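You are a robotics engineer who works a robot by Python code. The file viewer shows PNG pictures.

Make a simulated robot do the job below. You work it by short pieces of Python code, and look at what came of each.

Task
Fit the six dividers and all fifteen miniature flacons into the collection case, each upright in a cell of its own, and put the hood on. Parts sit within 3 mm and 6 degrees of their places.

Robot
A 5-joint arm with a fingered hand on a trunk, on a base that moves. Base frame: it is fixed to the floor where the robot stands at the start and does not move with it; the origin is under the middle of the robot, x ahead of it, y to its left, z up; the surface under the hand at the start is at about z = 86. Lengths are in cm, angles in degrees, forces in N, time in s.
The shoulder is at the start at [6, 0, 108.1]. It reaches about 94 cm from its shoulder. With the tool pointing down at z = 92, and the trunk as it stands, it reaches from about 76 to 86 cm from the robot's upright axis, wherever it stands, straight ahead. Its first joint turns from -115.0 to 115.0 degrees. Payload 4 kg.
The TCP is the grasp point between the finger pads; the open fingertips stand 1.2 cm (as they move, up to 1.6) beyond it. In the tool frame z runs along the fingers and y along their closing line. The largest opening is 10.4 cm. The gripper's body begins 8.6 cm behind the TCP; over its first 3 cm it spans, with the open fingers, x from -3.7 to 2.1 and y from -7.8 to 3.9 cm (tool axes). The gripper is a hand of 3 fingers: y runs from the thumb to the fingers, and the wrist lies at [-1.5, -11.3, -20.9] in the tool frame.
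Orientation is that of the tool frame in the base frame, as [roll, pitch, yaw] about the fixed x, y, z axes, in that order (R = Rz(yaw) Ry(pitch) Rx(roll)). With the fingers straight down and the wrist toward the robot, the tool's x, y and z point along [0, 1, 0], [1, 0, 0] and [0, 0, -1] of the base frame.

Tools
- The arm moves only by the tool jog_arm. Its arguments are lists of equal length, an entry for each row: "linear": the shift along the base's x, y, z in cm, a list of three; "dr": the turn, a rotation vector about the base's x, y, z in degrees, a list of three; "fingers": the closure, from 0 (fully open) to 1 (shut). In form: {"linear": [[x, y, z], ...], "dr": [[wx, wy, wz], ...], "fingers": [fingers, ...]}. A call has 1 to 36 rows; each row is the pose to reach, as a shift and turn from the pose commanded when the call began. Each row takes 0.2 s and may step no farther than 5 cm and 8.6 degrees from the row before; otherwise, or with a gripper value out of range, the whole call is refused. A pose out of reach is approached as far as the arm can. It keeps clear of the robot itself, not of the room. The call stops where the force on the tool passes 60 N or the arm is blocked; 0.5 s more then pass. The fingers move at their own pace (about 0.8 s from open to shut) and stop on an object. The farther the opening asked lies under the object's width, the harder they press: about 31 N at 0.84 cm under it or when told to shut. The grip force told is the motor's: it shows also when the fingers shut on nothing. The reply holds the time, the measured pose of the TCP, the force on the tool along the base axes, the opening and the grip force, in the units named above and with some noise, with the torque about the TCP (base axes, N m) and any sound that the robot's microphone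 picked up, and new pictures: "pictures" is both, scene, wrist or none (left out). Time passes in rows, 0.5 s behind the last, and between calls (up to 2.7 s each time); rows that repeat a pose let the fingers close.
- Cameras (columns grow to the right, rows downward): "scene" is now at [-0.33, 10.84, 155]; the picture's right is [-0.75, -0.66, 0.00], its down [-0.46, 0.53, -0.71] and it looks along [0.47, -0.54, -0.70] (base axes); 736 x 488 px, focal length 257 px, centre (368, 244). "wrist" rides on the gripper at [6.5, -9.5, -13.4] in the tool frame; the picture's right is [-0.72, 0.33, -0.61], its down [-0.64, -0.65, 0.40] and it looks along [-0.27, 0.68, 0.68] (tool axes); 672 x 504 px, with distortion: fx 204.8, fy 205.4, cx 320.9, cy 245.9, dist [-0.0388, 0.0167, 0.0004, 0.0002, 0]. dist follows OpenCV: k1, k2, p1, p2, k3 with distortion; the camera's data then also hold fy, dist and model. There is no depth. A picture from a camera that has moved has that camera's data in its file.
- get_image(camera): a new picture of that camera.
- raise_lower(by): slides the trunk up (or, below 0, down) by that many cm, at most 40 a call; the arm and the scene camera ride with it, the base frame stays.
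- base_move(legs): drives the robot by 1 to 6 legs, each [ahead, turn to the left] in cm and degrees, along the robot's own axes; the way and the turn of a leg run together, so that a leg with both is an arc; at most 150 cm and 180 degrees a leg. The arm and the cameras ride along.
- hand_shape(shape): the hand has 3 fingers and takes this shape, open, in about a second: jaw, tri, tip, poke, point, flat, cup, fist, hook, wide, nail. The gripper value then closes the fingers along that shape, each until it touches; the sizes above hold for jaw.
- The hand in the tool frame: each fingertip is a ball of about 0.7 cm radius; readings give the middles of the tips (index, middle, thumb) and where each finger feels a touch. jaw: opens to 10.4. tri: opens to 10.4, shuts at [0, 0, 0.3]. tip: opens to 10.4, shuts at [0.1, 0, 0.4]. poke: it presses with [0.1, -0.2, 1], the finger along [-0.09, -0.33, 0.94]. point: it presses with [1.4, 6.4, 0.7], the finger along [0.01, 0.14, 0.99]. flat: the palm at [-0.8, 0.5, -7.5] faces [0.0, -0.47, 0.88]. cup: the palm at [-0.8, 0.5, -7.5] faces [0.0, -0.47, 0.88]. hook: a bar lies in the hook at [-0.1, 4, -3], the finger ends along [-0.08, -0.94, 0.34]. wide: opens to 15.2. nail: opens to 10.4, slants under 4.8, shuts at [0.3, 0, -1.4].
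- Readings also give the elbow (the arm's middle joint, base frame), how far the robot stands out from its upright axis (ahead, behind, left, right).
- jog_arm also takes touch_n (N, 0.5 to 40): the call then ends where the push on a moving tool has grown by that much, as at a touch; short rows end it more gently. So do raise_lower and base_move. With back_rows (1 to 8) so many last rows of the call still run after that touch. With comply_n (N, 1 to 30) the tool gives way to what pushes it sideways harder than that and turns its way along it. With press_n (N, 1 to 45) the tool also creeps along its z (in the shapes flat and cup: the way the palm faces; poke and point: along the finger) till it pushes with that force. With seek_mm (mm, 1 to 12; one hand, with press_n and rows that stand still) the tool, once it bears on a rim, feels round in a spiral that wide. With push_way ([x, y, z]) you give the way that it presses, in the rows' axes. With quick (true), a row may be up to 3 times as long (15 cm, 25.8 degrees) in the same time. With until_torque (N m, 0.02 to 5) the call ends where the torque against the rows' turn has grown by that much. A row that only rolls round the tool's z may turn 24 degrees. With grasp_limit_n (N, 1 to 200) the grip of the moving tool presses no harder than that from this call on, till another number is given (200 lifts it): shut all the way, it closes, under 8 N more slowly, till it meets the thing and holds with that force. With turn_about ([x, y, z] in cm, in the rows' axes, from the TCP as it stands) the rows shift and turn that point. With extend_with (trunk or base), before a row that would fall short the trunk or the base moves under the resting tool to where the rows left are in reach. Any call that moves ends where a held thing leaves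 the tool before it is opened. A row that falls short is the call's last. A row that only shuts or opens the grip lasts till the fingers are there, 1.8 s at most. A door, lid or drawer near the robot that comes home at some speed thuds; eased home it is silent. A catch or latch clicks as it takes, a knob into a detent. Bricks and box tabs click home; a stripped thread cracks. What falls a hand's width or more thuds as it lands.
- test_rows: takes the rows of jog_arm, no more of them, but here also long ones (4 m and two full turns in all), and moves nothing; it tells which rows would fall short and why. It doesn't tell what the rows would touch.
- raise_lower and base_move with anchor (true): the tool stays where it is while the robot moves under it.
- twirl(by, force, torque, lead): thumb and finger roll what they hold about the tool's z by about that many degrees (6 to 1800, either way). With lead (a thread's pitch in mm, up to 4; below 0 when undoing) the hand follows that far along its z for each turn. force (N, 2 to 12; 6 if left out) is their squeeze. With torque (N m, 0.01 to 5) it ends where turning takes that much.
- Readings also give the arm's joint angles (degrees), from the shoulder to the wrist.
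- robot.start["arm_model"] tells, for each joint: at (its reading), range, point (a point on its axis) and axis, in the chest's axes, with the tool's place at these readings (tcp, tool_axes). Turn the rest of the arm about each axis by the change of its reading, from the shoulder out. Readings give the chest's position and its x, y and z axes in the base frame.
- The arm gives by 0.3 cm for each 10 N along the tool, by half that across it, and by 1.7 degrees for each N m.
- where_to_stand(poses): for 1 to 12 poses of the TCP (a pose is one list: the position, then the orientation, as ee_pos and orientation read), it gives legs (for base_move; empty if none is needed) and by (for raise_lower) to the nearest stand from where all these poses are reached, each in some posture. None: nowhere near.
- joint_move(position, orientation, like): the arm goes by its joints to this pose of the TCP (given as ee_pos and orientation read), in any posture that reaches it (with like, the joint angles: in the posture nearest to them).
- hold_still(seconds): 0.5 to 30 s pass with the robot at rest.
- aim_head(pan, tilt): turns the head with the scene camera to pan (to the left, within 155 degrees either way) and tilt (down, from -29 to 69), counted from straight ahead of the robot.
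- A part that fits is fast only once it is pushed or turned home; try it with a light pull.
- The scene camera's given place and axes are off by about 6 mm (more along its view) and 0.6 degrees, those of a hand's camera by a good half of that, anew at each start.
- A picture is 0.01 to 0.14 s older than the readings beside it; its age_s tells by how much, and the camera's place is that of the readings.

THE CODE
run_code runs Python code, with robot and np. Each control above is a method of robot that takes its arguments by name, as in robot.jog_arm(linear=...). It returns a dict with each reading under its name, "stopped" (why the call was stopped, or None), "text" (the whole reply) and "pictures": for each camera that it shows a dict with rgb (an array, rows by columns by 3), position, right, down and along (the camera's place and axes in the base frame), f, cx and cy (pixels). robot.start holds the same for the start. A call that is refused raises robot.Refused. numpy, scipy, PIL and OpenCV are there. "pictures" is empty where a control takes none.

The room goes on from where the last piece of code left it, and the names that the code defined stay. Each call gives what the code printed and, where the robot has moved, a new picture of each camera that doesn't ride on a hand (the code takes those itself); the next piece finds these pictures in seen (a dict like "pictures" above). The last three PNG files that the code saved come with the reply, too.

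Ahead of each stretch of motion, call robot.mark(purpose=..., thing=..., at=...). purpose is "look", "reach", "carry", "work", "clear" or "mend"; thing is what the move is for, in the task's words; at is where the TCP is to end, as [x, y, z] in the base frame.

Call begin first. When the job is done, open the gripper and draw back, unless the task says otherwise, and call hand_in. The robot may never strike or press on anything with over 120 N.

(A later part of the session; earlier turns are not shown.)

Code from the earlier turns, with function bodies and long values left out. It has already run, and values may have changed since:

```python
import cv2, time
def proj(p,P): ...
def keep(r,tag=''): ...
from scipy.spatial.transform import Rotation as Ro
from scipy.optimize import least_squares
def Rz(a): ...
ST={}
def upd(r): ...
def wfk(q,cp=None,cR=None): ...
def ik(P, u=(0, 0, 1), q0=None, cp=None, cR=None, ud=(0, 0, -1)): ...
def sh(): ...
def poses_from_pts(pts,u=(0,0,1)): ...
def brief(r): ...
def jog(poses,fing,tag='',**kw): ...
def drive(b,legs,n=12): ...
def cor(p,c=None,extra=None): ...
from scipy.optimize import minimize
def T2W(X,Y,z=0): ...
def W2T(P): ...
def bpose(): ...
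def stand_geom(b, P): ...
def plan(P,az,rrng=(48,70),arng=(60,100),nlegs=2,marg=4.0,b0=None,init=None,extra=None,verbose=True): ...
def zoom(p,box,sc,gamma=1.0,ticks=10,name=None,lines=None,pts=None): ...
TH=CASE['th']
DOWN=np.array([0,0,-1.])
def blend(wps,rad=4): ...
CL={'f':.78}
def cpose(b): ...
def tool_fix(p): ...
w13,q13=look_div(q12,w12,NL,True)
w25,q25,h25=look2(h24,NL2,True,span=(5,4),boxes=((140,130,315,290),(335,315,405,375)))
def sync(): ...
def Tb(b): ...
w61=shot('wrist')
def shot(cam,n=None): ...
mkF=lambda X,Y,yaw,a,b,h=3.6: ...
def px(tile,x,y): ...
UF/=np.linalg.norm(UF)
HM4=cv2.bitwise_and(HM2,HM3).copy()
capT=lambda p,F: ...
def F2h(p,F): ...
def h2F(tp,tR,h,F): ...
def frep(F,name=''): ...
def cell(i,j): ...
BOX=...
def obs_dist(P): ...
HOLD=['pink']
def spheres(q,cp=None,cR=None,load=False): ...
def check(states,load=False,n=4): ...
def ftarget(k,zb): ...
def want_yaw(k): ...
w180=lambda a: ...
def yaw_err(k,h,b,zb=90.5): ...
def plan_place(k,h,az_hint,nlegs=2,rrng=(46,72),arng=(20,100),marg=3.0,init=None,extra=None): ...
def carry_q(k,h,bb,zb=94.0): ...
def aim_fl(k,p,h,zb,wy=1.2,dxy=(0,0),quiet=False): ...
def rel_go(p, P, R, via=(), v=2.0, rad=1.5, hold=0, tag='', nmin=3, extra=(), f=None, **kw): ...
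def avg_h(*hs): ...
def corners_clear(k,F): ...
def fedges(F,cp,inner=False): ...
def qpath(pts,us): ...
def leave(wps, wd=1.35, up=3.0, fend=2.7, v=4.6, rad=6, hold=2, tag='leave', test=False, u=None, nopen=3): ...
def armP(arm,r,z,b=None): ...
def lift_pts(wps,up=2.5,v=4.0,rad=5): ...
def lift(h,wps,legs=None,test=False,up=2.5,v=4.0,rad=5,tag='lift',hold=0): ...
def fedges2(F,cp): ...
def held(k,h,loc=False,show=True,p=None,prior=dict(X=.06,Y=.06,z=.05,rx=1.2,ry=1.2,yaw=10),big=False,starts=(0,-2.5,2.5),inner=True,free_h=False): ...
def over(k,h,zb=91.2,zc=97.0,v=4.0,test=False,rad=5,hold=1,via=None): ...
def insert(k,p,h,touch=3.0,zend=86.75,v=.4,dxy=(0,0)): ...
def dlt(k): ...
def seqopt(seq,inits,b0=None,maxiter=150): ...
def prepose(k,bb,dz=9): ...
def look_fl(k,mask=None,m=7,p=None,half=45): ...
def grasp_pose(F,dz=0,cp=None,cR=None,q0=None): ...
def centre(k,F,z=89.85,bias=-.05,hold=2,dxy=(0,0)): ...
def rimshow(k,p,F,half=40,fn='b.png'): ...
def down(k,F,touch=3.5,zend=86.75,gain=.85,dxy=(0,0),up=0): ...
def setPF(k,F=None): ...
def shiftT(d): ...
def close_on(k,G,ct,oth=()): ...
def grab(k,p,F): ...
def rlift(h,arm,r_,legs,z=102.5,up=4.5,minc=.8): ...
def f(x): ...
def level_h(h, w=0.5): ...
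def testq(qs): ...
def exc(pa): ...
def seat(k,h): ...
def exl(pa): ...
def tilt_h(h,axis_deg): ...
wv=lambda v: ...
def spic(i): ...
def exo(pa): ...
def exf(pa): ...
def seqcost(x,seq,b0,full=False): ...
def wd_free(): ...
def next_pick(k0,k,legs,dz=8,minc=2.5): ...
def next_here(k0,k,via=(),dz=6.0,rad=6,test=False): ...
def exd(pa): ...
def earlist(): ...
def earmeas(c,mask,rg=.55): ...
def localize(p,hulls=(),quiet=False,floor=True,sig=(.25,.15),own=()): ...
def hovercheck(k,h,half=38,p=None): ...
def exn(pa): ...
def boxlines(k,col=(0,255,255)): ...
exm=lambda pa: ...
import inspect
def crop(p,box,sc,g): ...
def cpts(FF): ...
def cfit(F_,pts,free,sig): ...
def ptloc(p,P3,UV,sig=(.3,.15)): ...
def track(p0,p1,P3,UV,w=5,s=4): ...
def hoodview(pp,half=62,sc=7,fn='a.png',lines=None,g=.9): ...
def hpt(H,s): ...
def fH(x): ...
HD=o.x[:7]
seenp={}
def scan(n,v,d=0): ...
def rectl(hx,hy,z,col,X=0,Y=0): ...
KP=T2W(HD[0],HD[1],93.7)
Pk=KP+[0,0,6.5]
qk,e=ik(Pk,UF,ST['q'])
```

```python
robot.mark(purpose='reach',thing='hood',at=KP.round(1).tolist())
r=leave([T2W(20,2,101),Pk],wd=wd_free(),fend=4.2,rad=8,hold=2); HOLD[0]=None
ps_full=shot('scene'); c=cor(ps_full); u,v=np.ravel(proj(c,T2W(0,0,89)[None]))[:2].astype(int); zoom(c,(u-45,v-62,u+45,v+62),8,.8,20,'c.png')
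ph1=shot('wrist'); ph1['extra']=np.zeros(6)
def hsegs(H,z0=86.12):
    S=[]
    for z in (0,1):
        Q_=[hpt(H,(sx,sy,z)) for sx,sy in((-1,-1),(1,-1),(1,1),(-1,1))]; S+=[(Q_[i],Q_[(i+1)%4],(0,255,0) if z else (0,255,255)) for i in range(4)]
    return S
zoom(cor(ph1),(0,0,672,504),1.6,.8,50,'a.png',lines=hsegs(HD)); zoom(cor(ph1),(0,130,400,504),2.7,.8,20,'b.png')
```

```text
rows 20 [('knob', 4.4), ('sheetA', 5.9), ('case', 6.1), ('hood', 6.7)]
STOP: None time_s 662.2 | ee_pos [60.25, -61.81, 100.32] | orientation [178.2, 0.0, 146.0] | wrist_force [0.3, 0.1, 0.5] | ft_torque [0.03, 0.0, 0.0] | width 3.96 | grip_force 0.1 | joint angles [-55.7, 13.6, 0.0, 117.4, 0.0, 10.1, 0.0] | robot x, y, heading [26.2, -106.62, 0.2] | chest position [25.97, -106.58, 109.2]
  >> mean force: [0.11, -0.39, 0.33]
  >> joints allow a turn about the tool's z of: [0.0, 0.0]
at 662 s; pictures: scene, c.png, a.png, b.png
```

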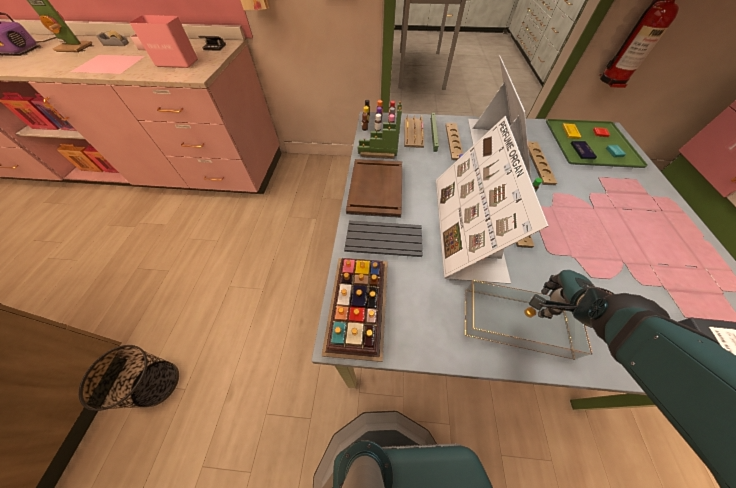

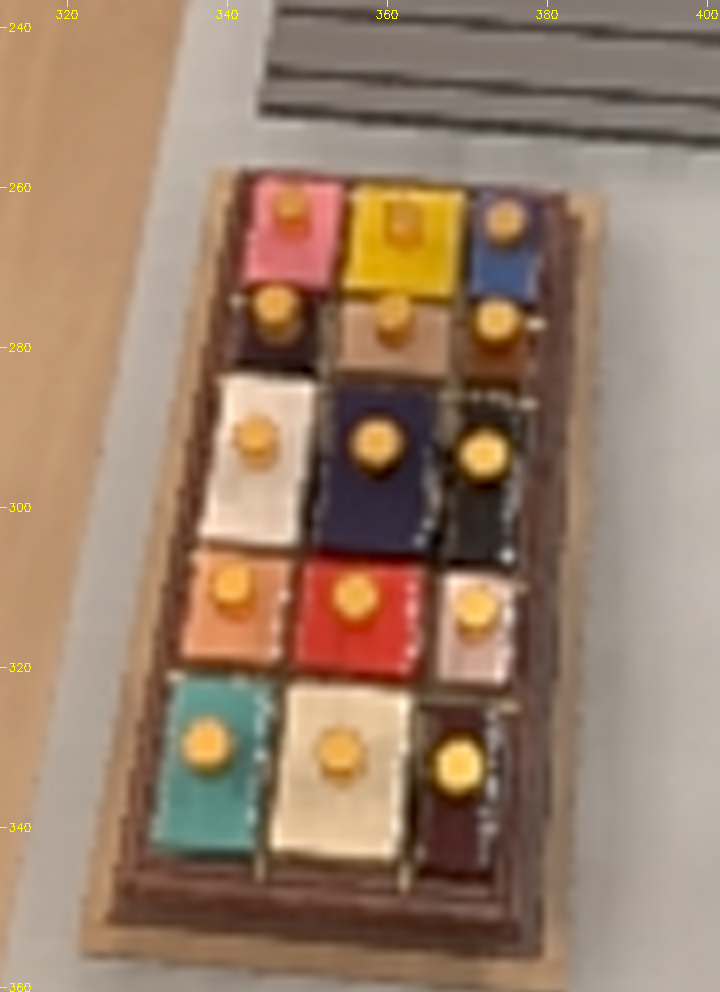

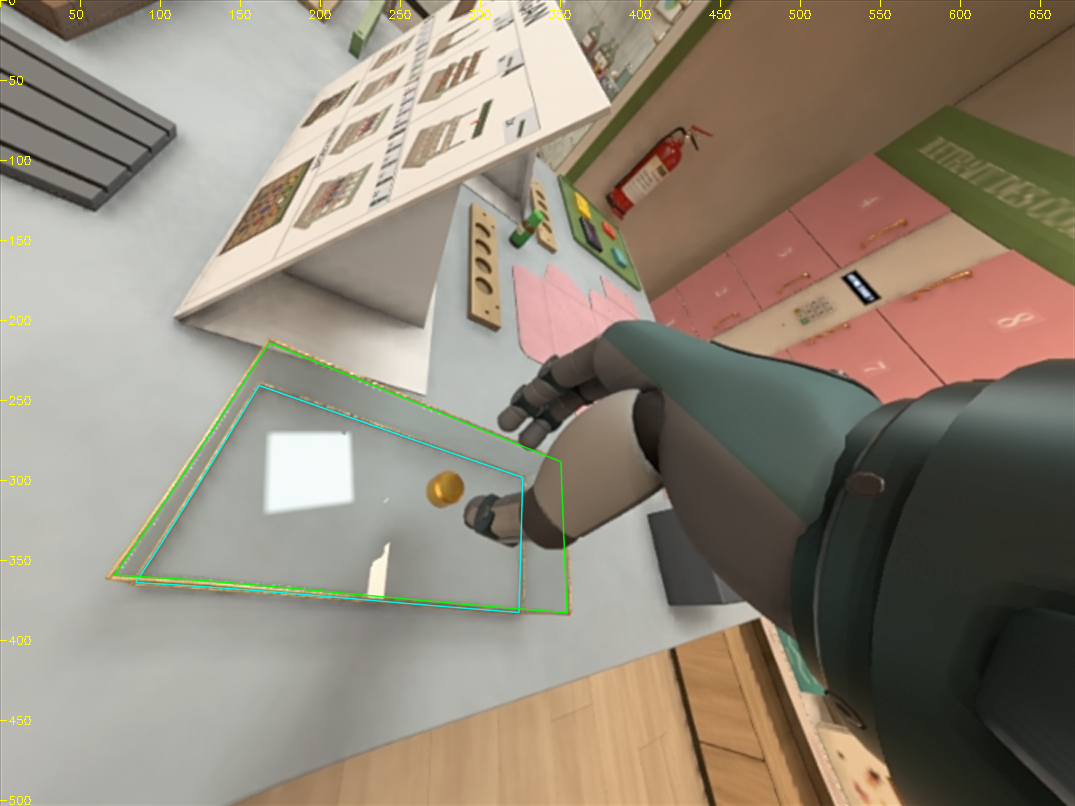

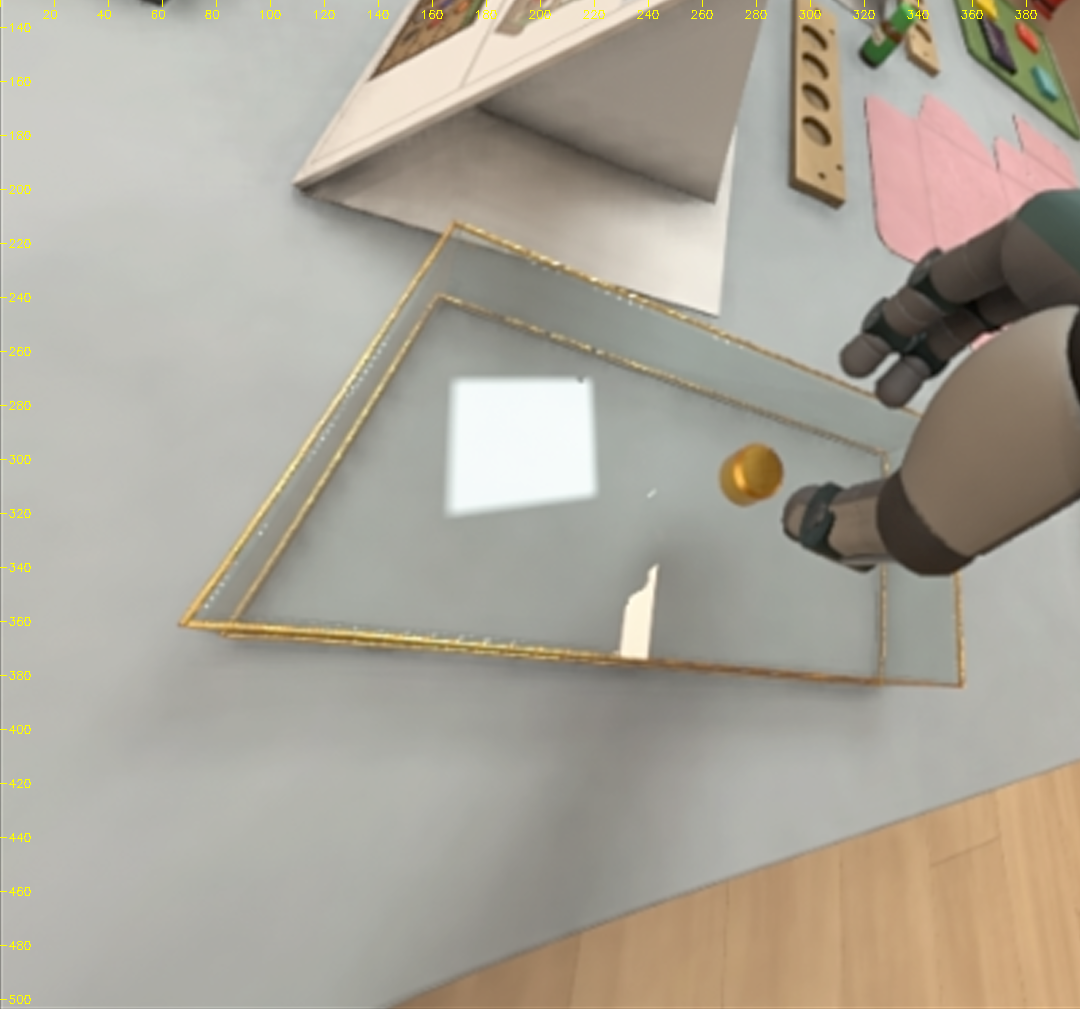

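```python
from scipy.ndimage import map_coordinates, gaussian_filter
HG=dict(L=13.03,W=6.46,zb=.12,zt=6.16,kr=1.2,k0=6.3,k1=8.3)
def hbars(o,R,G):
    S=[]
    for z in (G['zb'],G['zt']):
        Q_=[o+R@[sx*G['L'],sy*G['W'],z] for sx,sy in((-1,-1),(1,-1),(1,1),(-1,1))]; S+=[(Q_[i],Q_[(i+1)%4]) for i in range(4)]
    return S
def pj(c,P): return np.array(proj(c,np.atleast_2d(P)))[:,:2]
def hmeas(p,c,S,rg,step=.5,use=range(8),minc=8):
    if 'yel' not in p: a=p['rgb'].astype(float); p['yel']=gaussian_filter((a[...,0]+a[...,1])/2-a[...,2],.6)
    Y=p['yel']; mask=p.get('mask'); M=[]; dense=[pj(c,a+np.linspace(0,1,150)[:,None]*(b-a)) for a,b in S]
    for i in use:
        a,b=S[i]; L=np.linalg.norm(b-a); ts=np.arange(.6,L-.6,step)/L; uv=pj(c,a+ts[:,None]*(b-a)); uv2=pj(c,a+(ts[:,None]+.002)*(b-a)); d=uv2-uv; d/=np.linalg.norm(d,axis=1)[:,None]; n=np.c_[-d[:,1],d[:,0]]
        oth=np.concatenate([x for j,x in enumerate(dense) if j!=i])
        for t,x,dd,nn in zip(ts,uv,d,n):
            if not(6<x[0]<665 and 6<x[1]<497): continue
            if mask is not None and mask[int(round(x[1])),int(round(x[0]))]: continue
            if np.linalg.norm(oth-x,axis=1).min()<4.5: continue
            s=np.arange(-rg-3,rg+3.01,.25); P_=x+s[:,None,None]*nn+np.arange(-2,2.1)[None,:,None]*dd
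            pr=map_coordinates(Y,[P_[...,1],P_[...,0]],order=1).mean(1); k=10
            rid=pr[k:-k]-np.maximum(pr[:-2*k],pr[2*k:])*.5-np.minimum(pr[:-2*k],pr[2*k:])*.5; s2=s[k:-k]; j=int(rid.argmax())
            if j in(0,len(rid)-1) or pr[k+j]-max(pr[j],pr[j+2*k])<minc: continue
            den=rid[j-1]-2*rid[j]+rid[j+1]; off=s2[j]+(.25*.5*(rid[j-1]-rid[j+1])/den if den<0 else 0)
            M.append((i,t,*(x+off*nn),*nn))
    return np.array(M)
def hfit(p,o,R,G,free=(),sig=(.5,.5,.3,2,2,5),rgs=(4,2,1.5),use=range(8),quiet=False):
    c=cor(p); G=dict(G); piv=np.array([0,0,7.3]); o0,R0=o.copy(),R.copy(); x=np.zeros(6+len(free)); G0=dict(G)
    def ap(x):
        R_=Ro.from_rotvec(np.radians(x[3:6])).as_matrix()@R0; return o0+R0@piv+x[:3]-R_@piv,R_,dict(G0,**{k:G0[k]+v for k,v in zip(free,x[6:])})
    for rg in rgs:
        M=hmeas(p,c,hbars(*ap(x)),rg,use=use); I_=M[:,0].astype(int)
        def f(x,raw_=False):
            S=np.array(hbars(*ap(x))); g=((pj(c,S[I_,0]+M[:,1:2]*(S[I_,1]-S[I_,0]))-M[:,2:4])*M[:,4:6]).sum(1)
            if raw_: return g
            sc=.25*rg; return np.r_[np.sign(g)*np.sqrt(np.log1p((g/sc)**2))*sc/.6,x[:6]/np.array(sig),x[6:]/.3]
        x=least_squares(f,x).x
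    g=f(x,True); hfit.M=M
    if not quiet: print('  bars',[(int((I_==i).sum()),round(float(np.median(g[I_==i])),2) if (I_==i).any() else None) for i in range(8)],'mad %.2f'%np.median(np.abs(g)))
    return ap(x)
def hrep(o,R,name=''):
    Rt=Rz(-TH)@R; print(name,'bottom',W2T(o).round(2),'knob',W2T(o+R@[0,0,7.3]).round(2),'yaw %.2f'%np.degrees(np.arctan2(Rt[1,0],Rt[0,0])),'tilt X %.2f Y %.2f'%tuple(np.degrees(Rt[:2,2])))
def hlines(o,R,G):
    ln=[(a,b,(0,255,255) if i<4 else (0,255,0)) for i,(a,b) in enumerate(hbars(o,R,G))]; t=np.linspace(0,2*np.pi,25)
    for z in (G['k0'],G['k1']):
        ring=[o+R@[G['kr']*np.cos(a),G['kr']*np.sin(a),z] for a in t]; ln+=[(ring[i],ring[i+1],(0,0,255)) for i in range(24)]
    return ln
ph1['mask']=HM4; print(HM4.shape,HM4.dtype,HM4[300,400],HM4[300,100])
o0=T2W(HD[0],HD[1],86.0); R0_=Rz(TH+HD[2])
oH,RH,G1=hfit(ph1,o0,R0_,HG,free=('L','W','zt'),sig=(1,1,.03,.1,.1,5)); hrep(oH,RH,'hood'); print(G1)
c=cor(ph1); zoom(c,(250,275,310,335),14,.8,10,'a.png',lines=hlines(oH,RH,G1)); zoom(c,(60,320,130,385),13,.8,10,'b.png'); zoom(c,(135,200,205,265),13,.8,10,'c.png')
```

```text
(504, 672) uint8 0 255
  bars [(0, None), (1, -0.03), (1, -0.05), (0, None), (0, None), (0, None), (11, -0.0), (0, None)] mad 0.05
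hood bottom [42.63 -1.17 86.  ] knob [42.63 -1.17 93.3 ] yaw -7.73 tilt X -0.00 Y -0.00
{'L': np.float64(13.064037299737315), 'W': np.float64(6.472509052337449), 'zb': 0.12, 'zt': np.float64(6.128755731588558), 'kr': 1.2, 'k0': 6.3, 'k1': 8.3}
at 662 s; pictures: a.png, b.png, c.png
```

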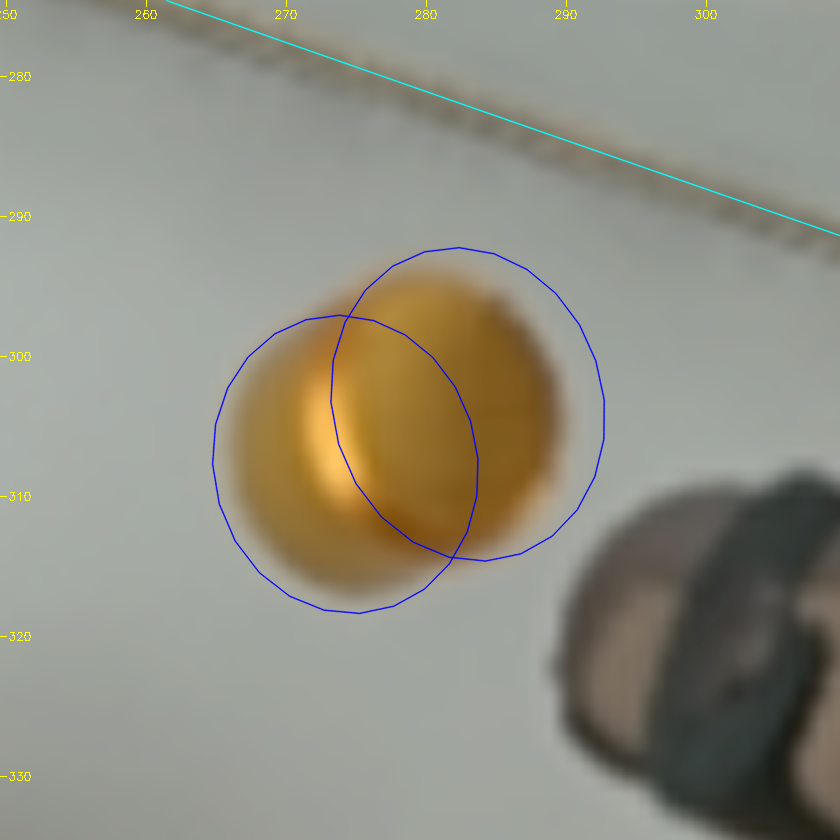

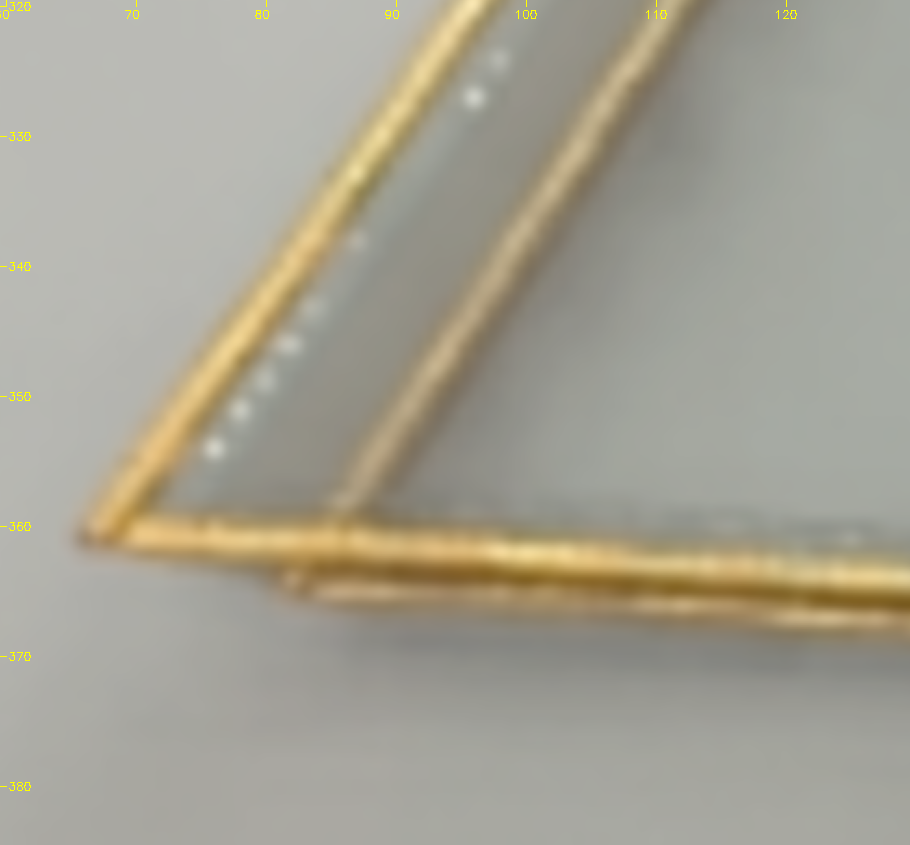

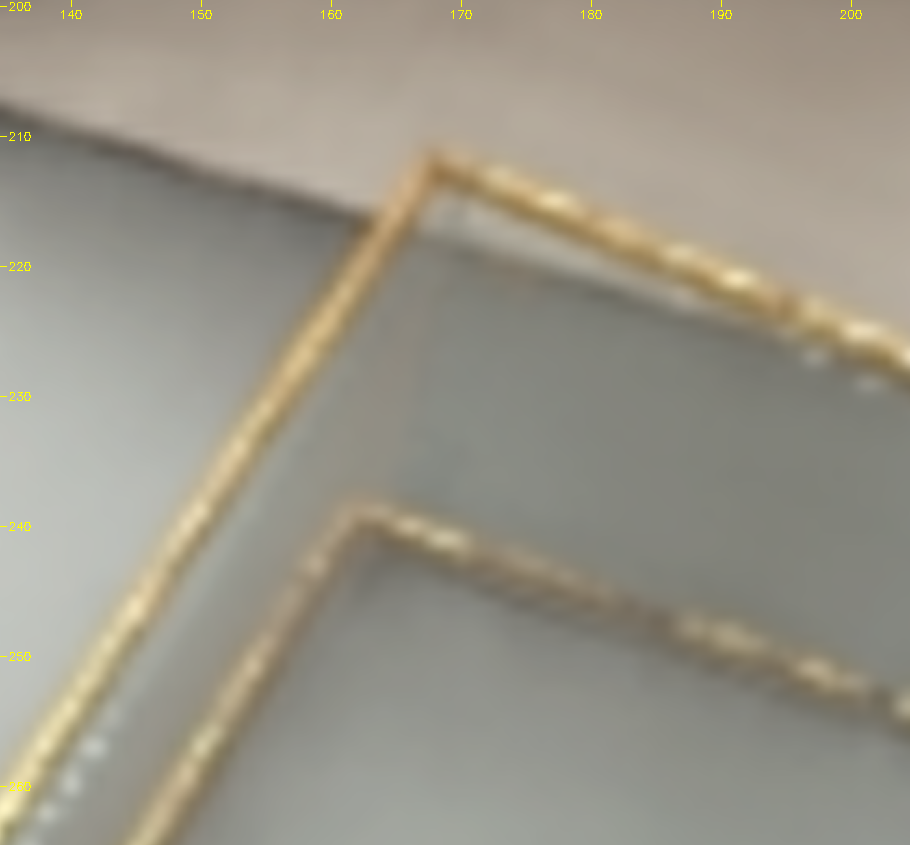

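```python
src=inspect.getsource(hmeas).replace("if mask is not None and mask[","if mask is not None and not mask[")
exec(src)
oH,RH,G1=hfit(ph1,o0,R0_,HG,free=('L','W','zt'),sig=(1,1,.03,.1,.1,5)); hrep(oH,RH,'hood'); print(G1)
# knob silhouette fit
def kfit(p,o,R,G,free=('kr','k1'),shift=False):
    c=cor(p); a=p['rgb'].astype(float); Y=(a[...,0]+a[...,1])/2-a[...,2]; cen=pj(c,o+R@[0,0,7.1])[0]; th=np.linspace(0,2*np.pi,48,endpoint=False); pts=[]
    for t in th:
        s=np.arange(5,18,.1); P_=cen+s[:,None]*[np.cos(t),np.sin(t)]; pr=map_coordinates(Y,[P_[:,1],P_[:,0]],order=1); hi=np.median(pr[:20]); lo=pr[-10:].mean(); j=np.where(pr>(hi+lo)/2)[0]
        if len(j) and p['mask'][int(P_[-1,1]),int(P_[-1,0])]: pts.append(P_[j[-1]])
    pts=np.array(pts); t=np.linspace(0,2*np.pi,60)
    def f(x):
        G_=dict(G,**{k:G[k]+v for k,v in zip(free,x)}); d=np.r_[x[len(free):],0] if shift else np.zeros(3)
        uv=pj(c,np.array([o+d+R@[G_['kr']*np.cos(a),G_['kr']*np.sin(a),z] for z in(G_['k0'],G_['k1']) for a in t])); hl=cv2.convexHull(uv.astype(np.float32))
        return np.r_[[cv2.pointPolygonTest(hl,(float(u),float(v)),True) for u,v in pts],x*.3]
    o_=least_squares(f,np.zeros(len(free)+2*shift)+.01,diff_step=None,x_scale=1,jac='3-point',loss='soft_l1',f_scale=.3) if False else minimize(lambda x:(np.sqrt(f(x)**2+.09)).sum(),np.zeros(len(free)+2*shift),method='Powell')
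    print(len(pts),o_.x.round(2),np.abs(f(o_.x)).mean()); return dict(G,**{k:G[k]+v for k,v in zip(free,o_.x)})
G2=kfit(ph1,oH,RH,dict(G1,k0=G1['zt']+.05),free=('kr','k0','k1')); print(G2); G3=kfit(ph1,oH,RH,dict(G1,k0=G1['zt']+.05),shift=True); print(G3)
c=cor(ph1); zoom(c,(250,275,310,335),14,.8,10,'a.png',lines=hlines(oH,RH,G2)); zoom(c,(40,180,380,400),3.2,.8,20,'b.png',lines=hlines(oH,RH,G2))
```

```text
bars [(0, None), (11, -0.13), (35, -0.03), (25, 0.08), (7, -0.01), (10, 0.04), (32, 0.01), (25, -0.14)] mad 0.09
hood bottom [42.41 -1.22 86.  ] knob [42.4  -1.23 93.3 ] yaw -7.88 tilt X -0.04 Y -0.01
{'L': np.float64(13.295848046143368), 'W': np.float64(6.601914367290408), 'zb': 0.12, 'zt': np.float64(6.127628332611613), 'kr': 1.2, 'k0': 6.3, 'k1': 8.3}
40 [-0.17  0.66 -0.14] 0.24144995833172173
{'L': np.float64(13.295848046143368), 'W': np.float64(6.601914367290408), 'zb': 0.12, 'zt': np.float64(6.127628332611613), 'kr': np.float64(1.0255117141402967), 'k0': np.float64(6.841637079440262), 'k1': np.float64(8.161001710431709)}
40 [-0.14 -0.75  0.36  0.14] 0.2378744316223796
{'L': np.float64(13.295848046143368), 'W': np.float64(6.601914367290408), 'zb': 0.12, 'zt': np.float64(6.127628332611613), 'kr': np.float64(1.0554836307805298), 'k0': np.float64(6.177628332611613), 'k1': np.float64(7.554225353117423)}
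at 662 s; pictures: a.png, b.png
```

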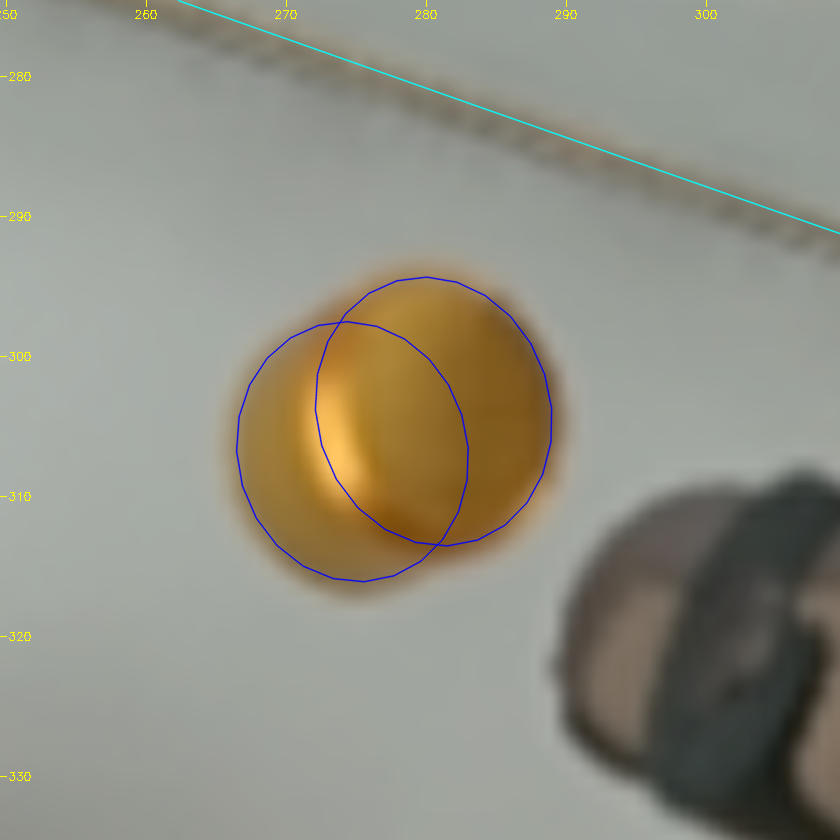

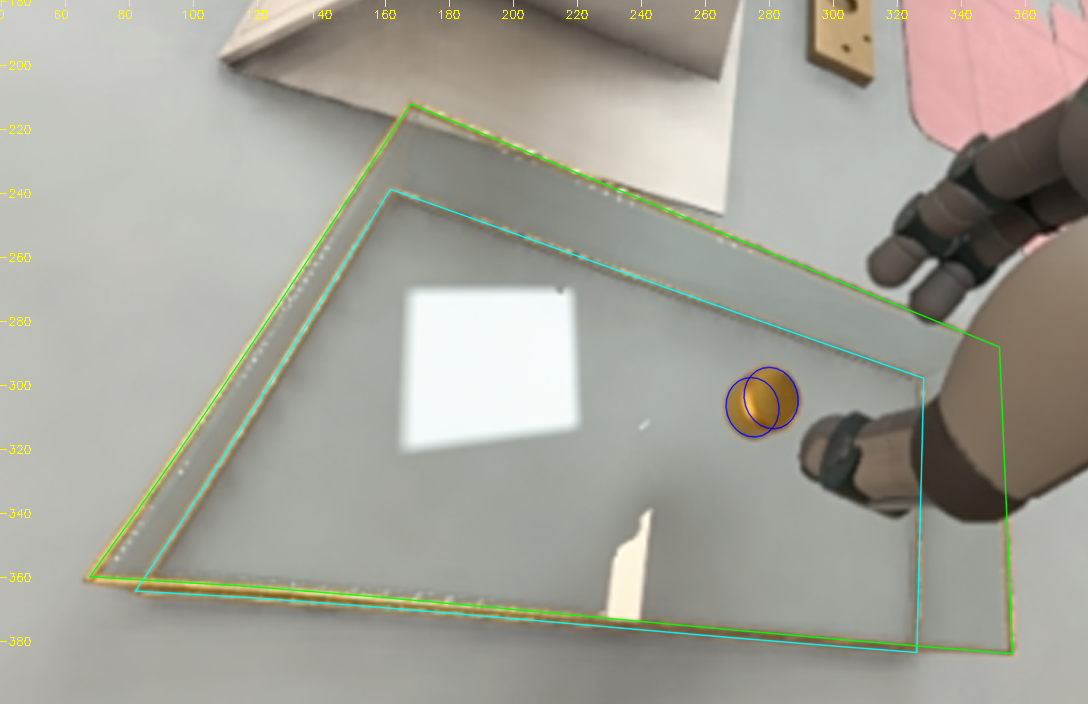

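```python
KC=np.array([-.17,.08,0.25])   # knob-head centre in the tool frame
Ck=oH+RH@[0,0,7.45]; P=Ck.copy(); q=ST['q']
for i in range(3): q,e=ik(P,UF,q); R=wfk(q)[1]; P=Ck-R@KC
print(W2T(P),q)
r=rel_go(ph1,P,R,via=[P+[0,0,3]],v=1.7,rad=1.5,hold=2,tag='down hood')
ph2=shot('wrist'); ph2['extra']=np.zeros(6); ph2['mask']=HM4
o2,R2,G_=hfit(ph2,oH,RH,G2,free=('L','W','zt'),sig=(1,1,.03,.1,.1,5)); hrep(o2,R2,'hood'); print(G_)
print('knob in tool',ph2['tR'].T@(o2+R2@[0,0,7.45]-ph2['tp']), ST['r']['fingertips'])
c=cor(ph2); zoom(c,(270,230,370,350),8,.8,10,'a.png',lines=hlines(o2,R2,G_)); zoom(c,(0,130,420,450),2.6,.8,20,'b.png',lines=hlines(o2,R2,G_))
```

```text
[42.21 -1.23 93.7 ] [-55.91  21.33 119.89  -0.52   0.  ]
STOP: None time_s 663.9 | ee_pos [60.4, -61.47, 93.77] | orientation [178.3, 0.0, 146.0] | wrist_force [0.1, -0.9, 4.2] | ft_torque [-0.11, 0.04, -0.02] | width 4.02 | grip_force 0.0 | joint angles [-55.8, 21.7, 0.0, 119.1, 0.0, 0.4, 0.1] | robot x, y, heading [26.2, -106.62, 0.2] | chest position [25.97, -106.59, 109.21]
  >> mean force: [0.66, -0.38, 2.45]
  >> touch: [-, -, [0.31, -3.22, 1.22]]
  >> joints allow a turn about the tool's z of: [0.0, 0.0]
  bars [(0, None), (10, -0.05), (32, -0.02), (25, 0.11), (11, 0.01), (14, 0.04), (28, 0.05), (25, -0.08)] mad 0.08
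hood bottom [42.51 -1.31 86.  ] knob [42.5  -1.31 93.3 ] yaw -7.95 tilt X -0.11 Y -0.01
{'L': np.float64(13.357331241617588), 'W': np.float64(6.613024568897249), 'zb': 0.12, 'zt': np.float64(6.176215350723568), 'kr': np.float64(1.0255117141402967), 'k0': np.float64(6.841637079440262), 'k1': np.float64(8.161001710431709)}
knob in tool [-0.3  -0.12  0.21] [[0.65, 2.72, 0.34], [-1.14, 2.72, 0.45], [-0.12, -2.93, 0.3]]
at 664 s; pictures: scene, a.png, b.png
```

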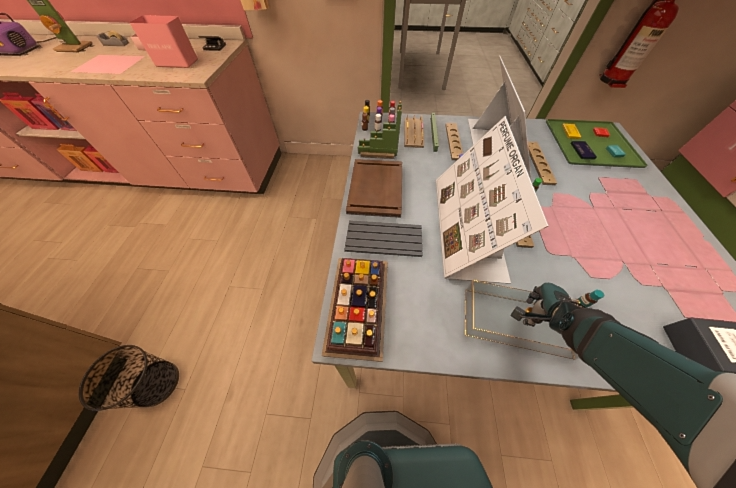

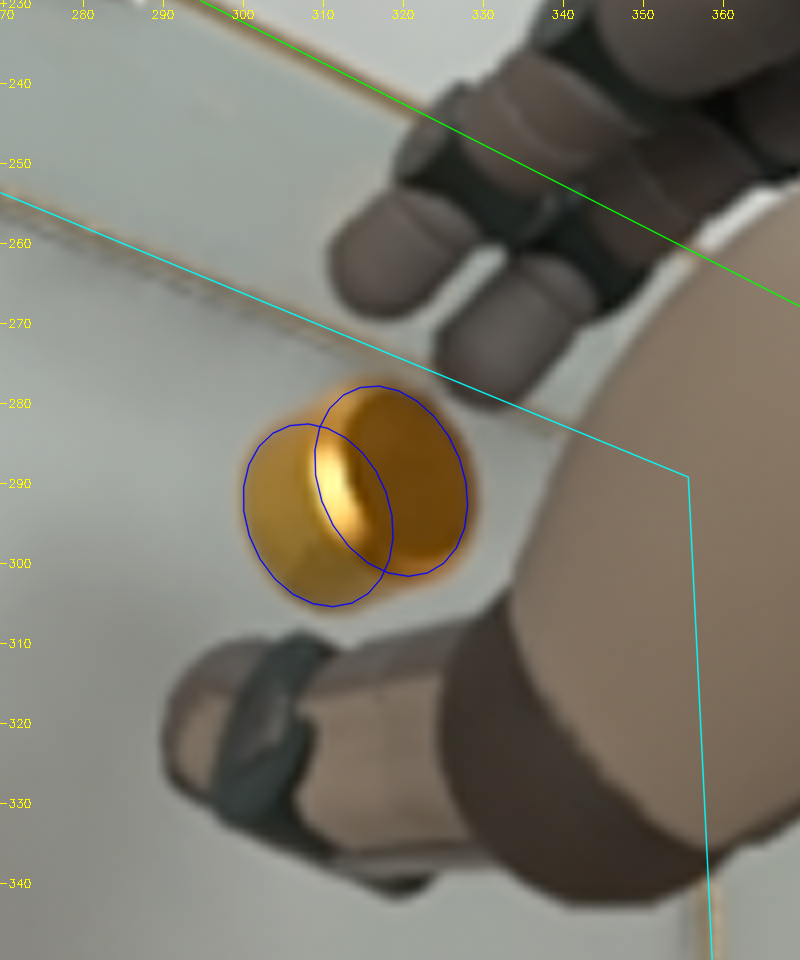

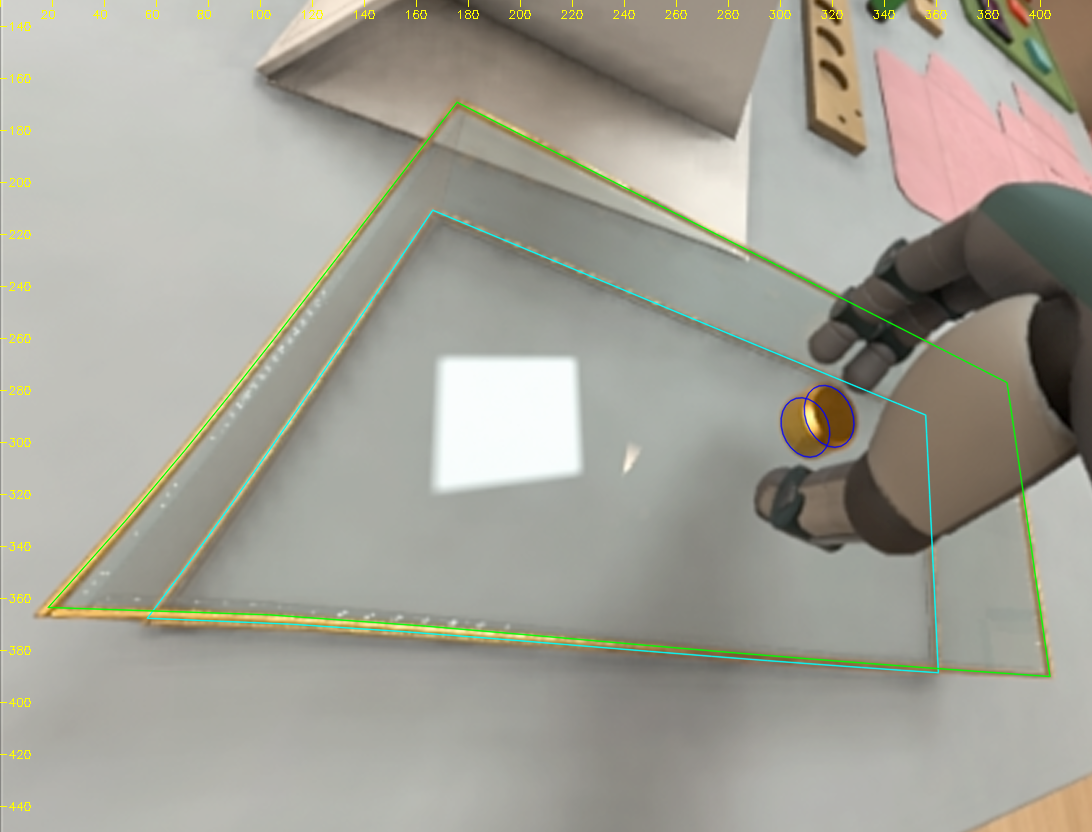

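```python
kt=ph2['tR'].T@(o2+R2@[0,0,7.45]-ph2['tp']); d=ph2['tR']@np.r_[(kt-KC)[:2],0]; d[2]=.2; print(d)
sync(); pc=ST['pc']; u=ST['R'].T@DOWN; po=poses_from_pts([pc]+[pc+d]*4,u); R0=po[0][1]; po=po[1:]; f0=CL['f']; ff=[f0,1.0,1.0,1.0]
r=robot.jog_arm(linear=[(p_-pc).round(3).tolist() for p_,R in po],dr=[np.degrees(Ro.from_matrix(R@R0.T).as_rotvec()).round(3).tolist() for p_,R in po],fingers=ff,grasp_limit_n=18); upd(r); keep(r,'grip hood'); CL['f']=1.0; brief(r); print(r['fingertips'])
ph3=shot('wrist'); ph3['extra']=np.zeros(6); ph3['mask']=HM4
o3,R3,G_3=hfit(ph3,o2,R2,G_,sig=(1,1,.1,.5,.5,5)); hrep(o3,R3,'hood')
print('knob in tool',ph3['tR'].T@(o3+R3@[0,0,7.45]-ph3['tp']))
c=cor(ph3); zoom(c,(270,230,370,350),8,.8,10,'a.png',lines=hlines(o3,R3,G_3)[8:])
```

```text
[-0.   -0.24  0.2 ]
STOP: None time_s 665.8 | ee_pos [60.37, -61.58, 93.82] | orientation [178.2, 0.0, 146.0] | wrist_force [-0.2, 1.2, 0.2] | ft_torque [-0.02, 0.0, 0.03] | width 1.22 | grip_force 12.4 | joint angles [-55.7, 21.4, 0.0, 119.5, 0.0, 0.2, 0.0] | robot x, y, heading [26.2, -106.62, 0.2] | chest position [25.97, -106.57, 109.2]
  >> mean force: [-0.19, 0.03, 0.3]
  >> touch: [[0.41, 0.87, 0.36], [-0.77, 0.71, 0.3], [-0.08, -1.18, 0.31]]
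  >> joints allow a turn about the tool's z of: [0.0, 0.0]
[[0.56, 1.28, 0.47], [-1.13, 1.12, 0.43], [0.0, -1.73, 0.33]]
  bars [(0, None), (11, -0.06), (31, -0.02), (25, 0.06), (12, -0.03), (14, 0.12), (28, 0.03), (25, -0.03)] mad 0.08
hood bottom [42.52 -1.23 85.92] knob [42.51 -1.26 93.22] yaw -7.90 tilt X -0.13 Y -0.19
knob in tool [-0.25  0.04  0.28]
at 666 s; pictures: scene, a.png
```

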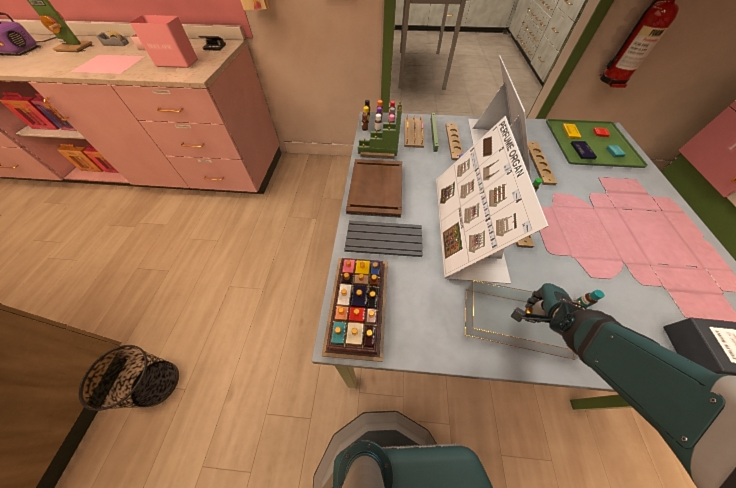

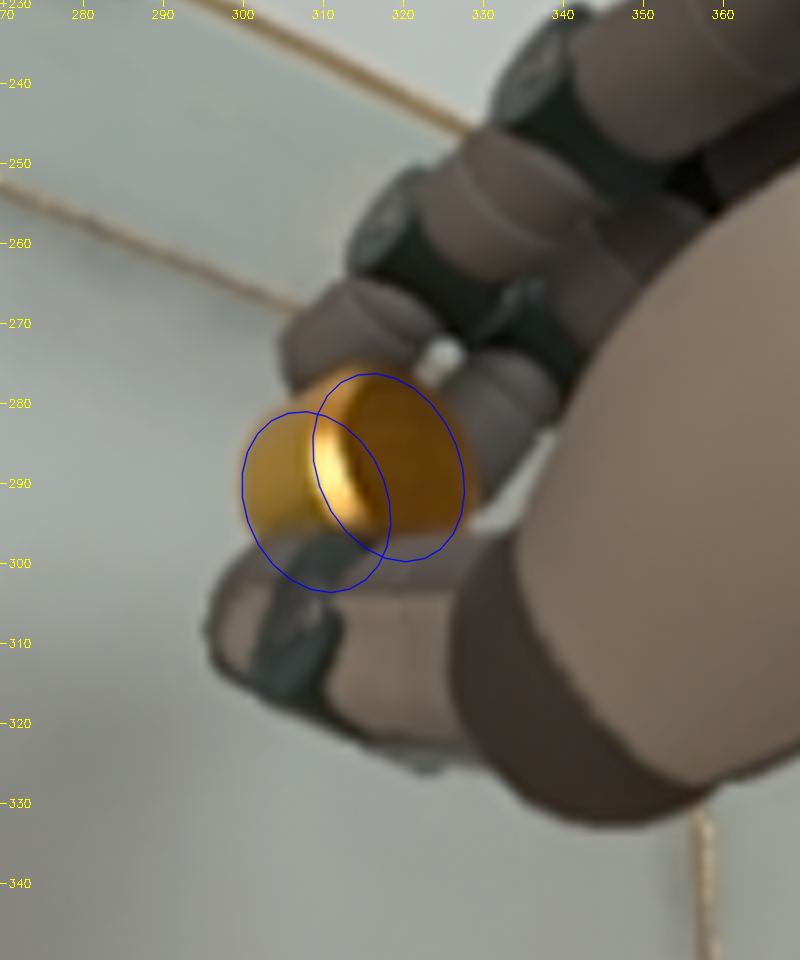

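```python
GH=dict(G_3); hH=(ph3['tR'].T@(o3-ph3['tp']),ph3['tR'].T@R3)
def hood_at(q,b=None,h=None):
    h=hH if h is None else h; P,R=wfk(q,*(cpose(b) if b is not None else (ST['cp'],ST['cR']))); return P+R@h[0],R@h[1]
HP=np.array([[x_,y_,z_] for x_ in np.linspace(-13.5,13.5,10) for y_ in np.linspace(-6.8,6.8,5) for z_ in (0,6.4)])
def hcheck(states,n=4,skip=('hood','knob')):
    out={}
    for q,b in states:
        o,R=hood_at(q,b)
        for k,d in obs_dist(o+HP@R.T).items():
            if k not in skip: out[k]=min(out.get(k,99),float(d.min()))
    return [(k,round(v,1)) for k,v in sorted(out.items(),key=lambda t:t[1])[:n]]
BOXH={k:BOX.pop(k) for k in ('hood','knob')}
TGT=T2W(0,0,97.5); azp=stand_geom(bpose(),ST['p'])[0]-82.1; print(azp-TH)
for rr,ar in (((46,56),(50,85)),((50,60),(60,90))):
    lg=plan(TGT,azp,rr,ar,3,4.8,init=[[-20,-8],[-72,-100],[-32,8]]); pa=drive(bpose(),lg,14); bb=pa[-1]; print(Tb(bb))
    g_=stand_geom(bb,TGT)
    for aa,r_ in ((g_[2],g_[1]),(65,48),(60,50),(70,46)):
        q,e=ik(armP(aa,r_,103.5),UF,ST['q']); print('  ',round(aa),round(r_),q.round(0),round(e,2),W2T(wfk(q)[0]).round(0),hcheck([(q,x_) for x_ in pa]),'ends',W2T(wfk(q,*cpose(bb))[0]).round(0))
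```

```text
-19.190389573923888
legs [[-14.1, -3.0], [-58.1, -79.6], [-44.1, -0.5]] cost 3.59 end [-33.14 -26.27 -82.9 ] az,r,arm [-26.   56.   56.9] {'legR': 4.8, 'legL': 52.3, 'legRR': 72.9, 'basket': 17.8, 'foot': 30.1, 'cab': 74.6, 'tier': 25.4, 'table': 9.1}
[-54.82  22.8  -76.08]
   57 56 [-57.  15. 109.  16.   0.] 0.0 [ 43.   2. 103.] [('sheetA', 0.1), ('case', 2.9), ('tealb', 5.0), ('sheetfoot', 8.4)] ends [  0.   0. 104.]
   65 48 [-65.   3. 125.  13.   0.] 0.0 [ 33.  -3. 104.] [('case', 2.9), ('sheetA', 6.4), ('sheetfoot', 14.3), ('tealb', 15.1)] ends [ -6.   9. 104.]
   60 50 [-60.   6. 121.  13.   0.] 0.0 [ 37.  -3. 104.] [('case', 2.9), ('sheetA', 5.4), ('tealb', 10.0), ('sheetfoot', 13.7)] ends [ -5.   5. 104.]
   70 46 [-70.   0. 129.  12.   0.] 0.0 [ 28.  -4. 104.] [('case', 2.9), ('sheetA', 6.6), ('sheetfoot', 14.0), ('tealb', 20.2)] ends [ -7.  14. 104.]
legs [[-21.4, -11.3], [-51.9, -73.8], [-41.5, -1.0]] cost 3.6 end [-30.91 -27.17 -85.98] az,r,arm [-26.    53.89  59.99] {'legR': 4.8, 'legL': 51.9, 'legRR': 73.6, 'basket': 18.3, 'foot': 30.7, 'cab': 75.9, 'tier': 26.1, 'table': 9.0}
[-52.5   22.17 -79.17]
   60 54 [-60.  12. 114.  15.   0.] 0.0 [ 39.   1. 103.] [('sheetA', 2.1), ('case', 2.9), ('tealb', 8.4), ('sheetfoot', 10.3)] ends [  0.   0. 104.]
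   65 48 [-65.   3. 125.  13.   0.] 0.0 [ 33.  -3. 104.] [('case', 2.9), ('sheetA', 6.7), ('sheetfoot', 14.6), ('tealb', 15.1)] ends [ -4.   6. 104.]
   60 50 [-60.   6. 121.  13.   0.] 0.0 [ 37.  -3. 104.] [('case', 2.9), ('sheetA', 5.6), ('tealb', 10.0), ('sheetfoot', 14.0)] ends [ -4.   1. 104.]
   70 46 [-70.   0. 129.  12.   0.] 0.0 [ 28.  -4. 104.] [('case', 2.9), ('sheetA', 6.9), ('sheetfoot', 14.3), ('tealb', 20.2)] ends [ -6.  10. 104.]
at 666 s; pictures: none, as the robot has not moved
```

```python
wp=[armP(62,49.5,104)]
pts,t=lift_pts(wp,6.0,3.0,3); u0=ST['R'].T@DOWN; uH=hH[1]@DOWN; print(u0,uH)
Q=qpath(pts,[u0]*len(pts)); print(np.round(W2T(pts),1)); print(hcheck([(q,None) for q in Q]),check([(q,None) for q in Q],False)); print(testq(Q))
```

```text
[-0.   -0.03  1.  ] [ 0.   -0.03  1.  ]
[[ 42.2  -1.2  94.3]
 [ 42.2  -1.2  95.6]
 [ 42.2  -1.2  97.7]
 [ 41.8  -1.3 100.6]
 [ 39.7  -1.7 102.5]
 [ 37.4  -2.1 103.4]
 [ 36.1  -2.4 103.9]
 [ 35.7  -2.5 104. ]]
[('sheetA', 2.6), ('tealb', 3.7), ('sheetfoot', 11.1), ('case', 16.3)] [('sheetA', 7.9), ('sheetfoot', 15.2), ('tealb', 15.7), ('case', 27.1)]
every row is in reach
fingertips at the last pose, as now bent (base frame): [[53.8, -60.7, 103.6], [55.2, -61.6, 103.6], [52.9, -63.6, 103.6]]
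at 666 s; pictures: scene
```

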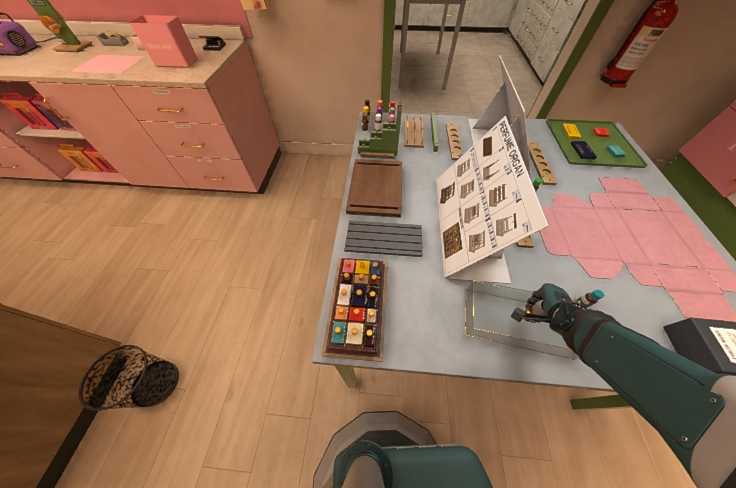

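```python
def prof_pts(wps,v=1.6,acc=.3,rad=3,p0=None):
    p0=ST['p'].copy() if p0 is None else p0; B_=blend([p0]+list(wps),rad); s_=np.r_[0,np.cumsum(np.linalg.norm(np.diff(B_,axis=0),axis=1))]; L=s_[-1]; ss=[0]; vel=0
    while ss[-1]<L-1e-6:
        rem=L-ss[-1]; vel=min(v,vel+acc,max(.2,np.sqrt(2*acc*rem)-acc/2)); ss.append(min(L,ss[-1]+vel))
    ss=np.array(ss[1:]); return np.stack([np.interp(ss,s_,B_[:,k]) for k in range(3)],1),ss/L
robot.mark(purpose='carry',thing='hood',at=T2W(0,0,94.8).round(1).tolist())
pts,t=prof_pts([ST['p']+[0,0,8.5],armP(62,49.5,104)],v=1.8,acc=.35,rad=4)
Q=qpath(pts,[u0]*len(pts)); print(len(Q),hcheck([(q,None) for q in Q]))
po=[(P_,wfk(q)[1]) for P_,q in zip(pts,Q)]; po+=[po[-1]]*3
r=jog(po,[1.0]*len(po),'lift hood'); HOLD[0]='hood'; print(r['fingertips'])
def hlook(h,p=None,extra=None,sig=(.3,.3,.2,2,2,4),rgs=(5,2.5,1.5),use=range(8),show=True):
    p=shot('wrist') if p is None else p; p['mask']=HM4
    if extra is not None or 'extra' not in p: p['extra']=np.zeros(6) if extra is None else extra
    tp,tR=tool_fix(p); o,R,_=hfit(p,tp+tR@h[0],tR@h[1],GH,sig=sig,rgs=rgs,use=use); hrep(o,R,'hood'); h2=(tR.T@(o-tp),tR.T@R)
    print('   in hand: knob',(h2[0]+h2[1]@[0,0,7.45]).round(2),'turn from the pick',np.degrees(Ro.from_matrix(h2[1]@hH[1].T).as_rotvec()).round(2))
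    if show: zoom(cor(p),(0,130,420,450),2.6,.8,20,'a.png',lines=hlines(o,R,GH))
    return p,o,R,h2
ph4,o4,R4,hH1=hlook(hH)
```

```text
13 [('sheetA', 2.6), ('tealb', 3.7), ('sheetfoot', 11.1), ('case', 16.3)]
STOP: None time_s 669.1 | ee_pos [53.87, -62.18, 103.98] | orientation [177.9, -0.1, 151.8] | wrist_force [-1.0, 0.4, -2.5] | ft_torque [0.05, -0.03, -0.04] | width 1.17 | grip_force 18.3 | joint angles [-61.8, 4.9, 0.0, 121.7, 0.0, 14.2, 0.2] | robot x, y, heading [26.2, -106.62, 0.2] | chest position [25.98, -106.55, 109.2]
  >> mean force: [0.1, 0.16, -2.97]
  >> touch: [[0.27, 0.89, 0.41], [-0.82, 0.61, 0.34], [0.07, -1.14, 0.31]]
  >> joints allow a turn about the tool's z of: [0.0, 0.0]
[[0.51, 1.26, 0.35], [-1.13, 1.12, 0.43], [0.0, -1.73, 0.33]]
  bars [(19, -0.09), (13, 0.04), (31, -0.11), (24, 0.21), (39, 0.0), (15, 0.16), (28, -0.04), (25, -0.12)] mad 0.12
hood bottom [36.12 -2.53 96.3 ] knob [ 36.    -2.57 103.6 ] yaw -4.88 tilt X -0.95 Y -0.31
   in hand: knob [-0.27  0.01  0.28] turn from the pick [-0.17 -0.86  2.76]
at 669 s; pictures: scene, a.png
```

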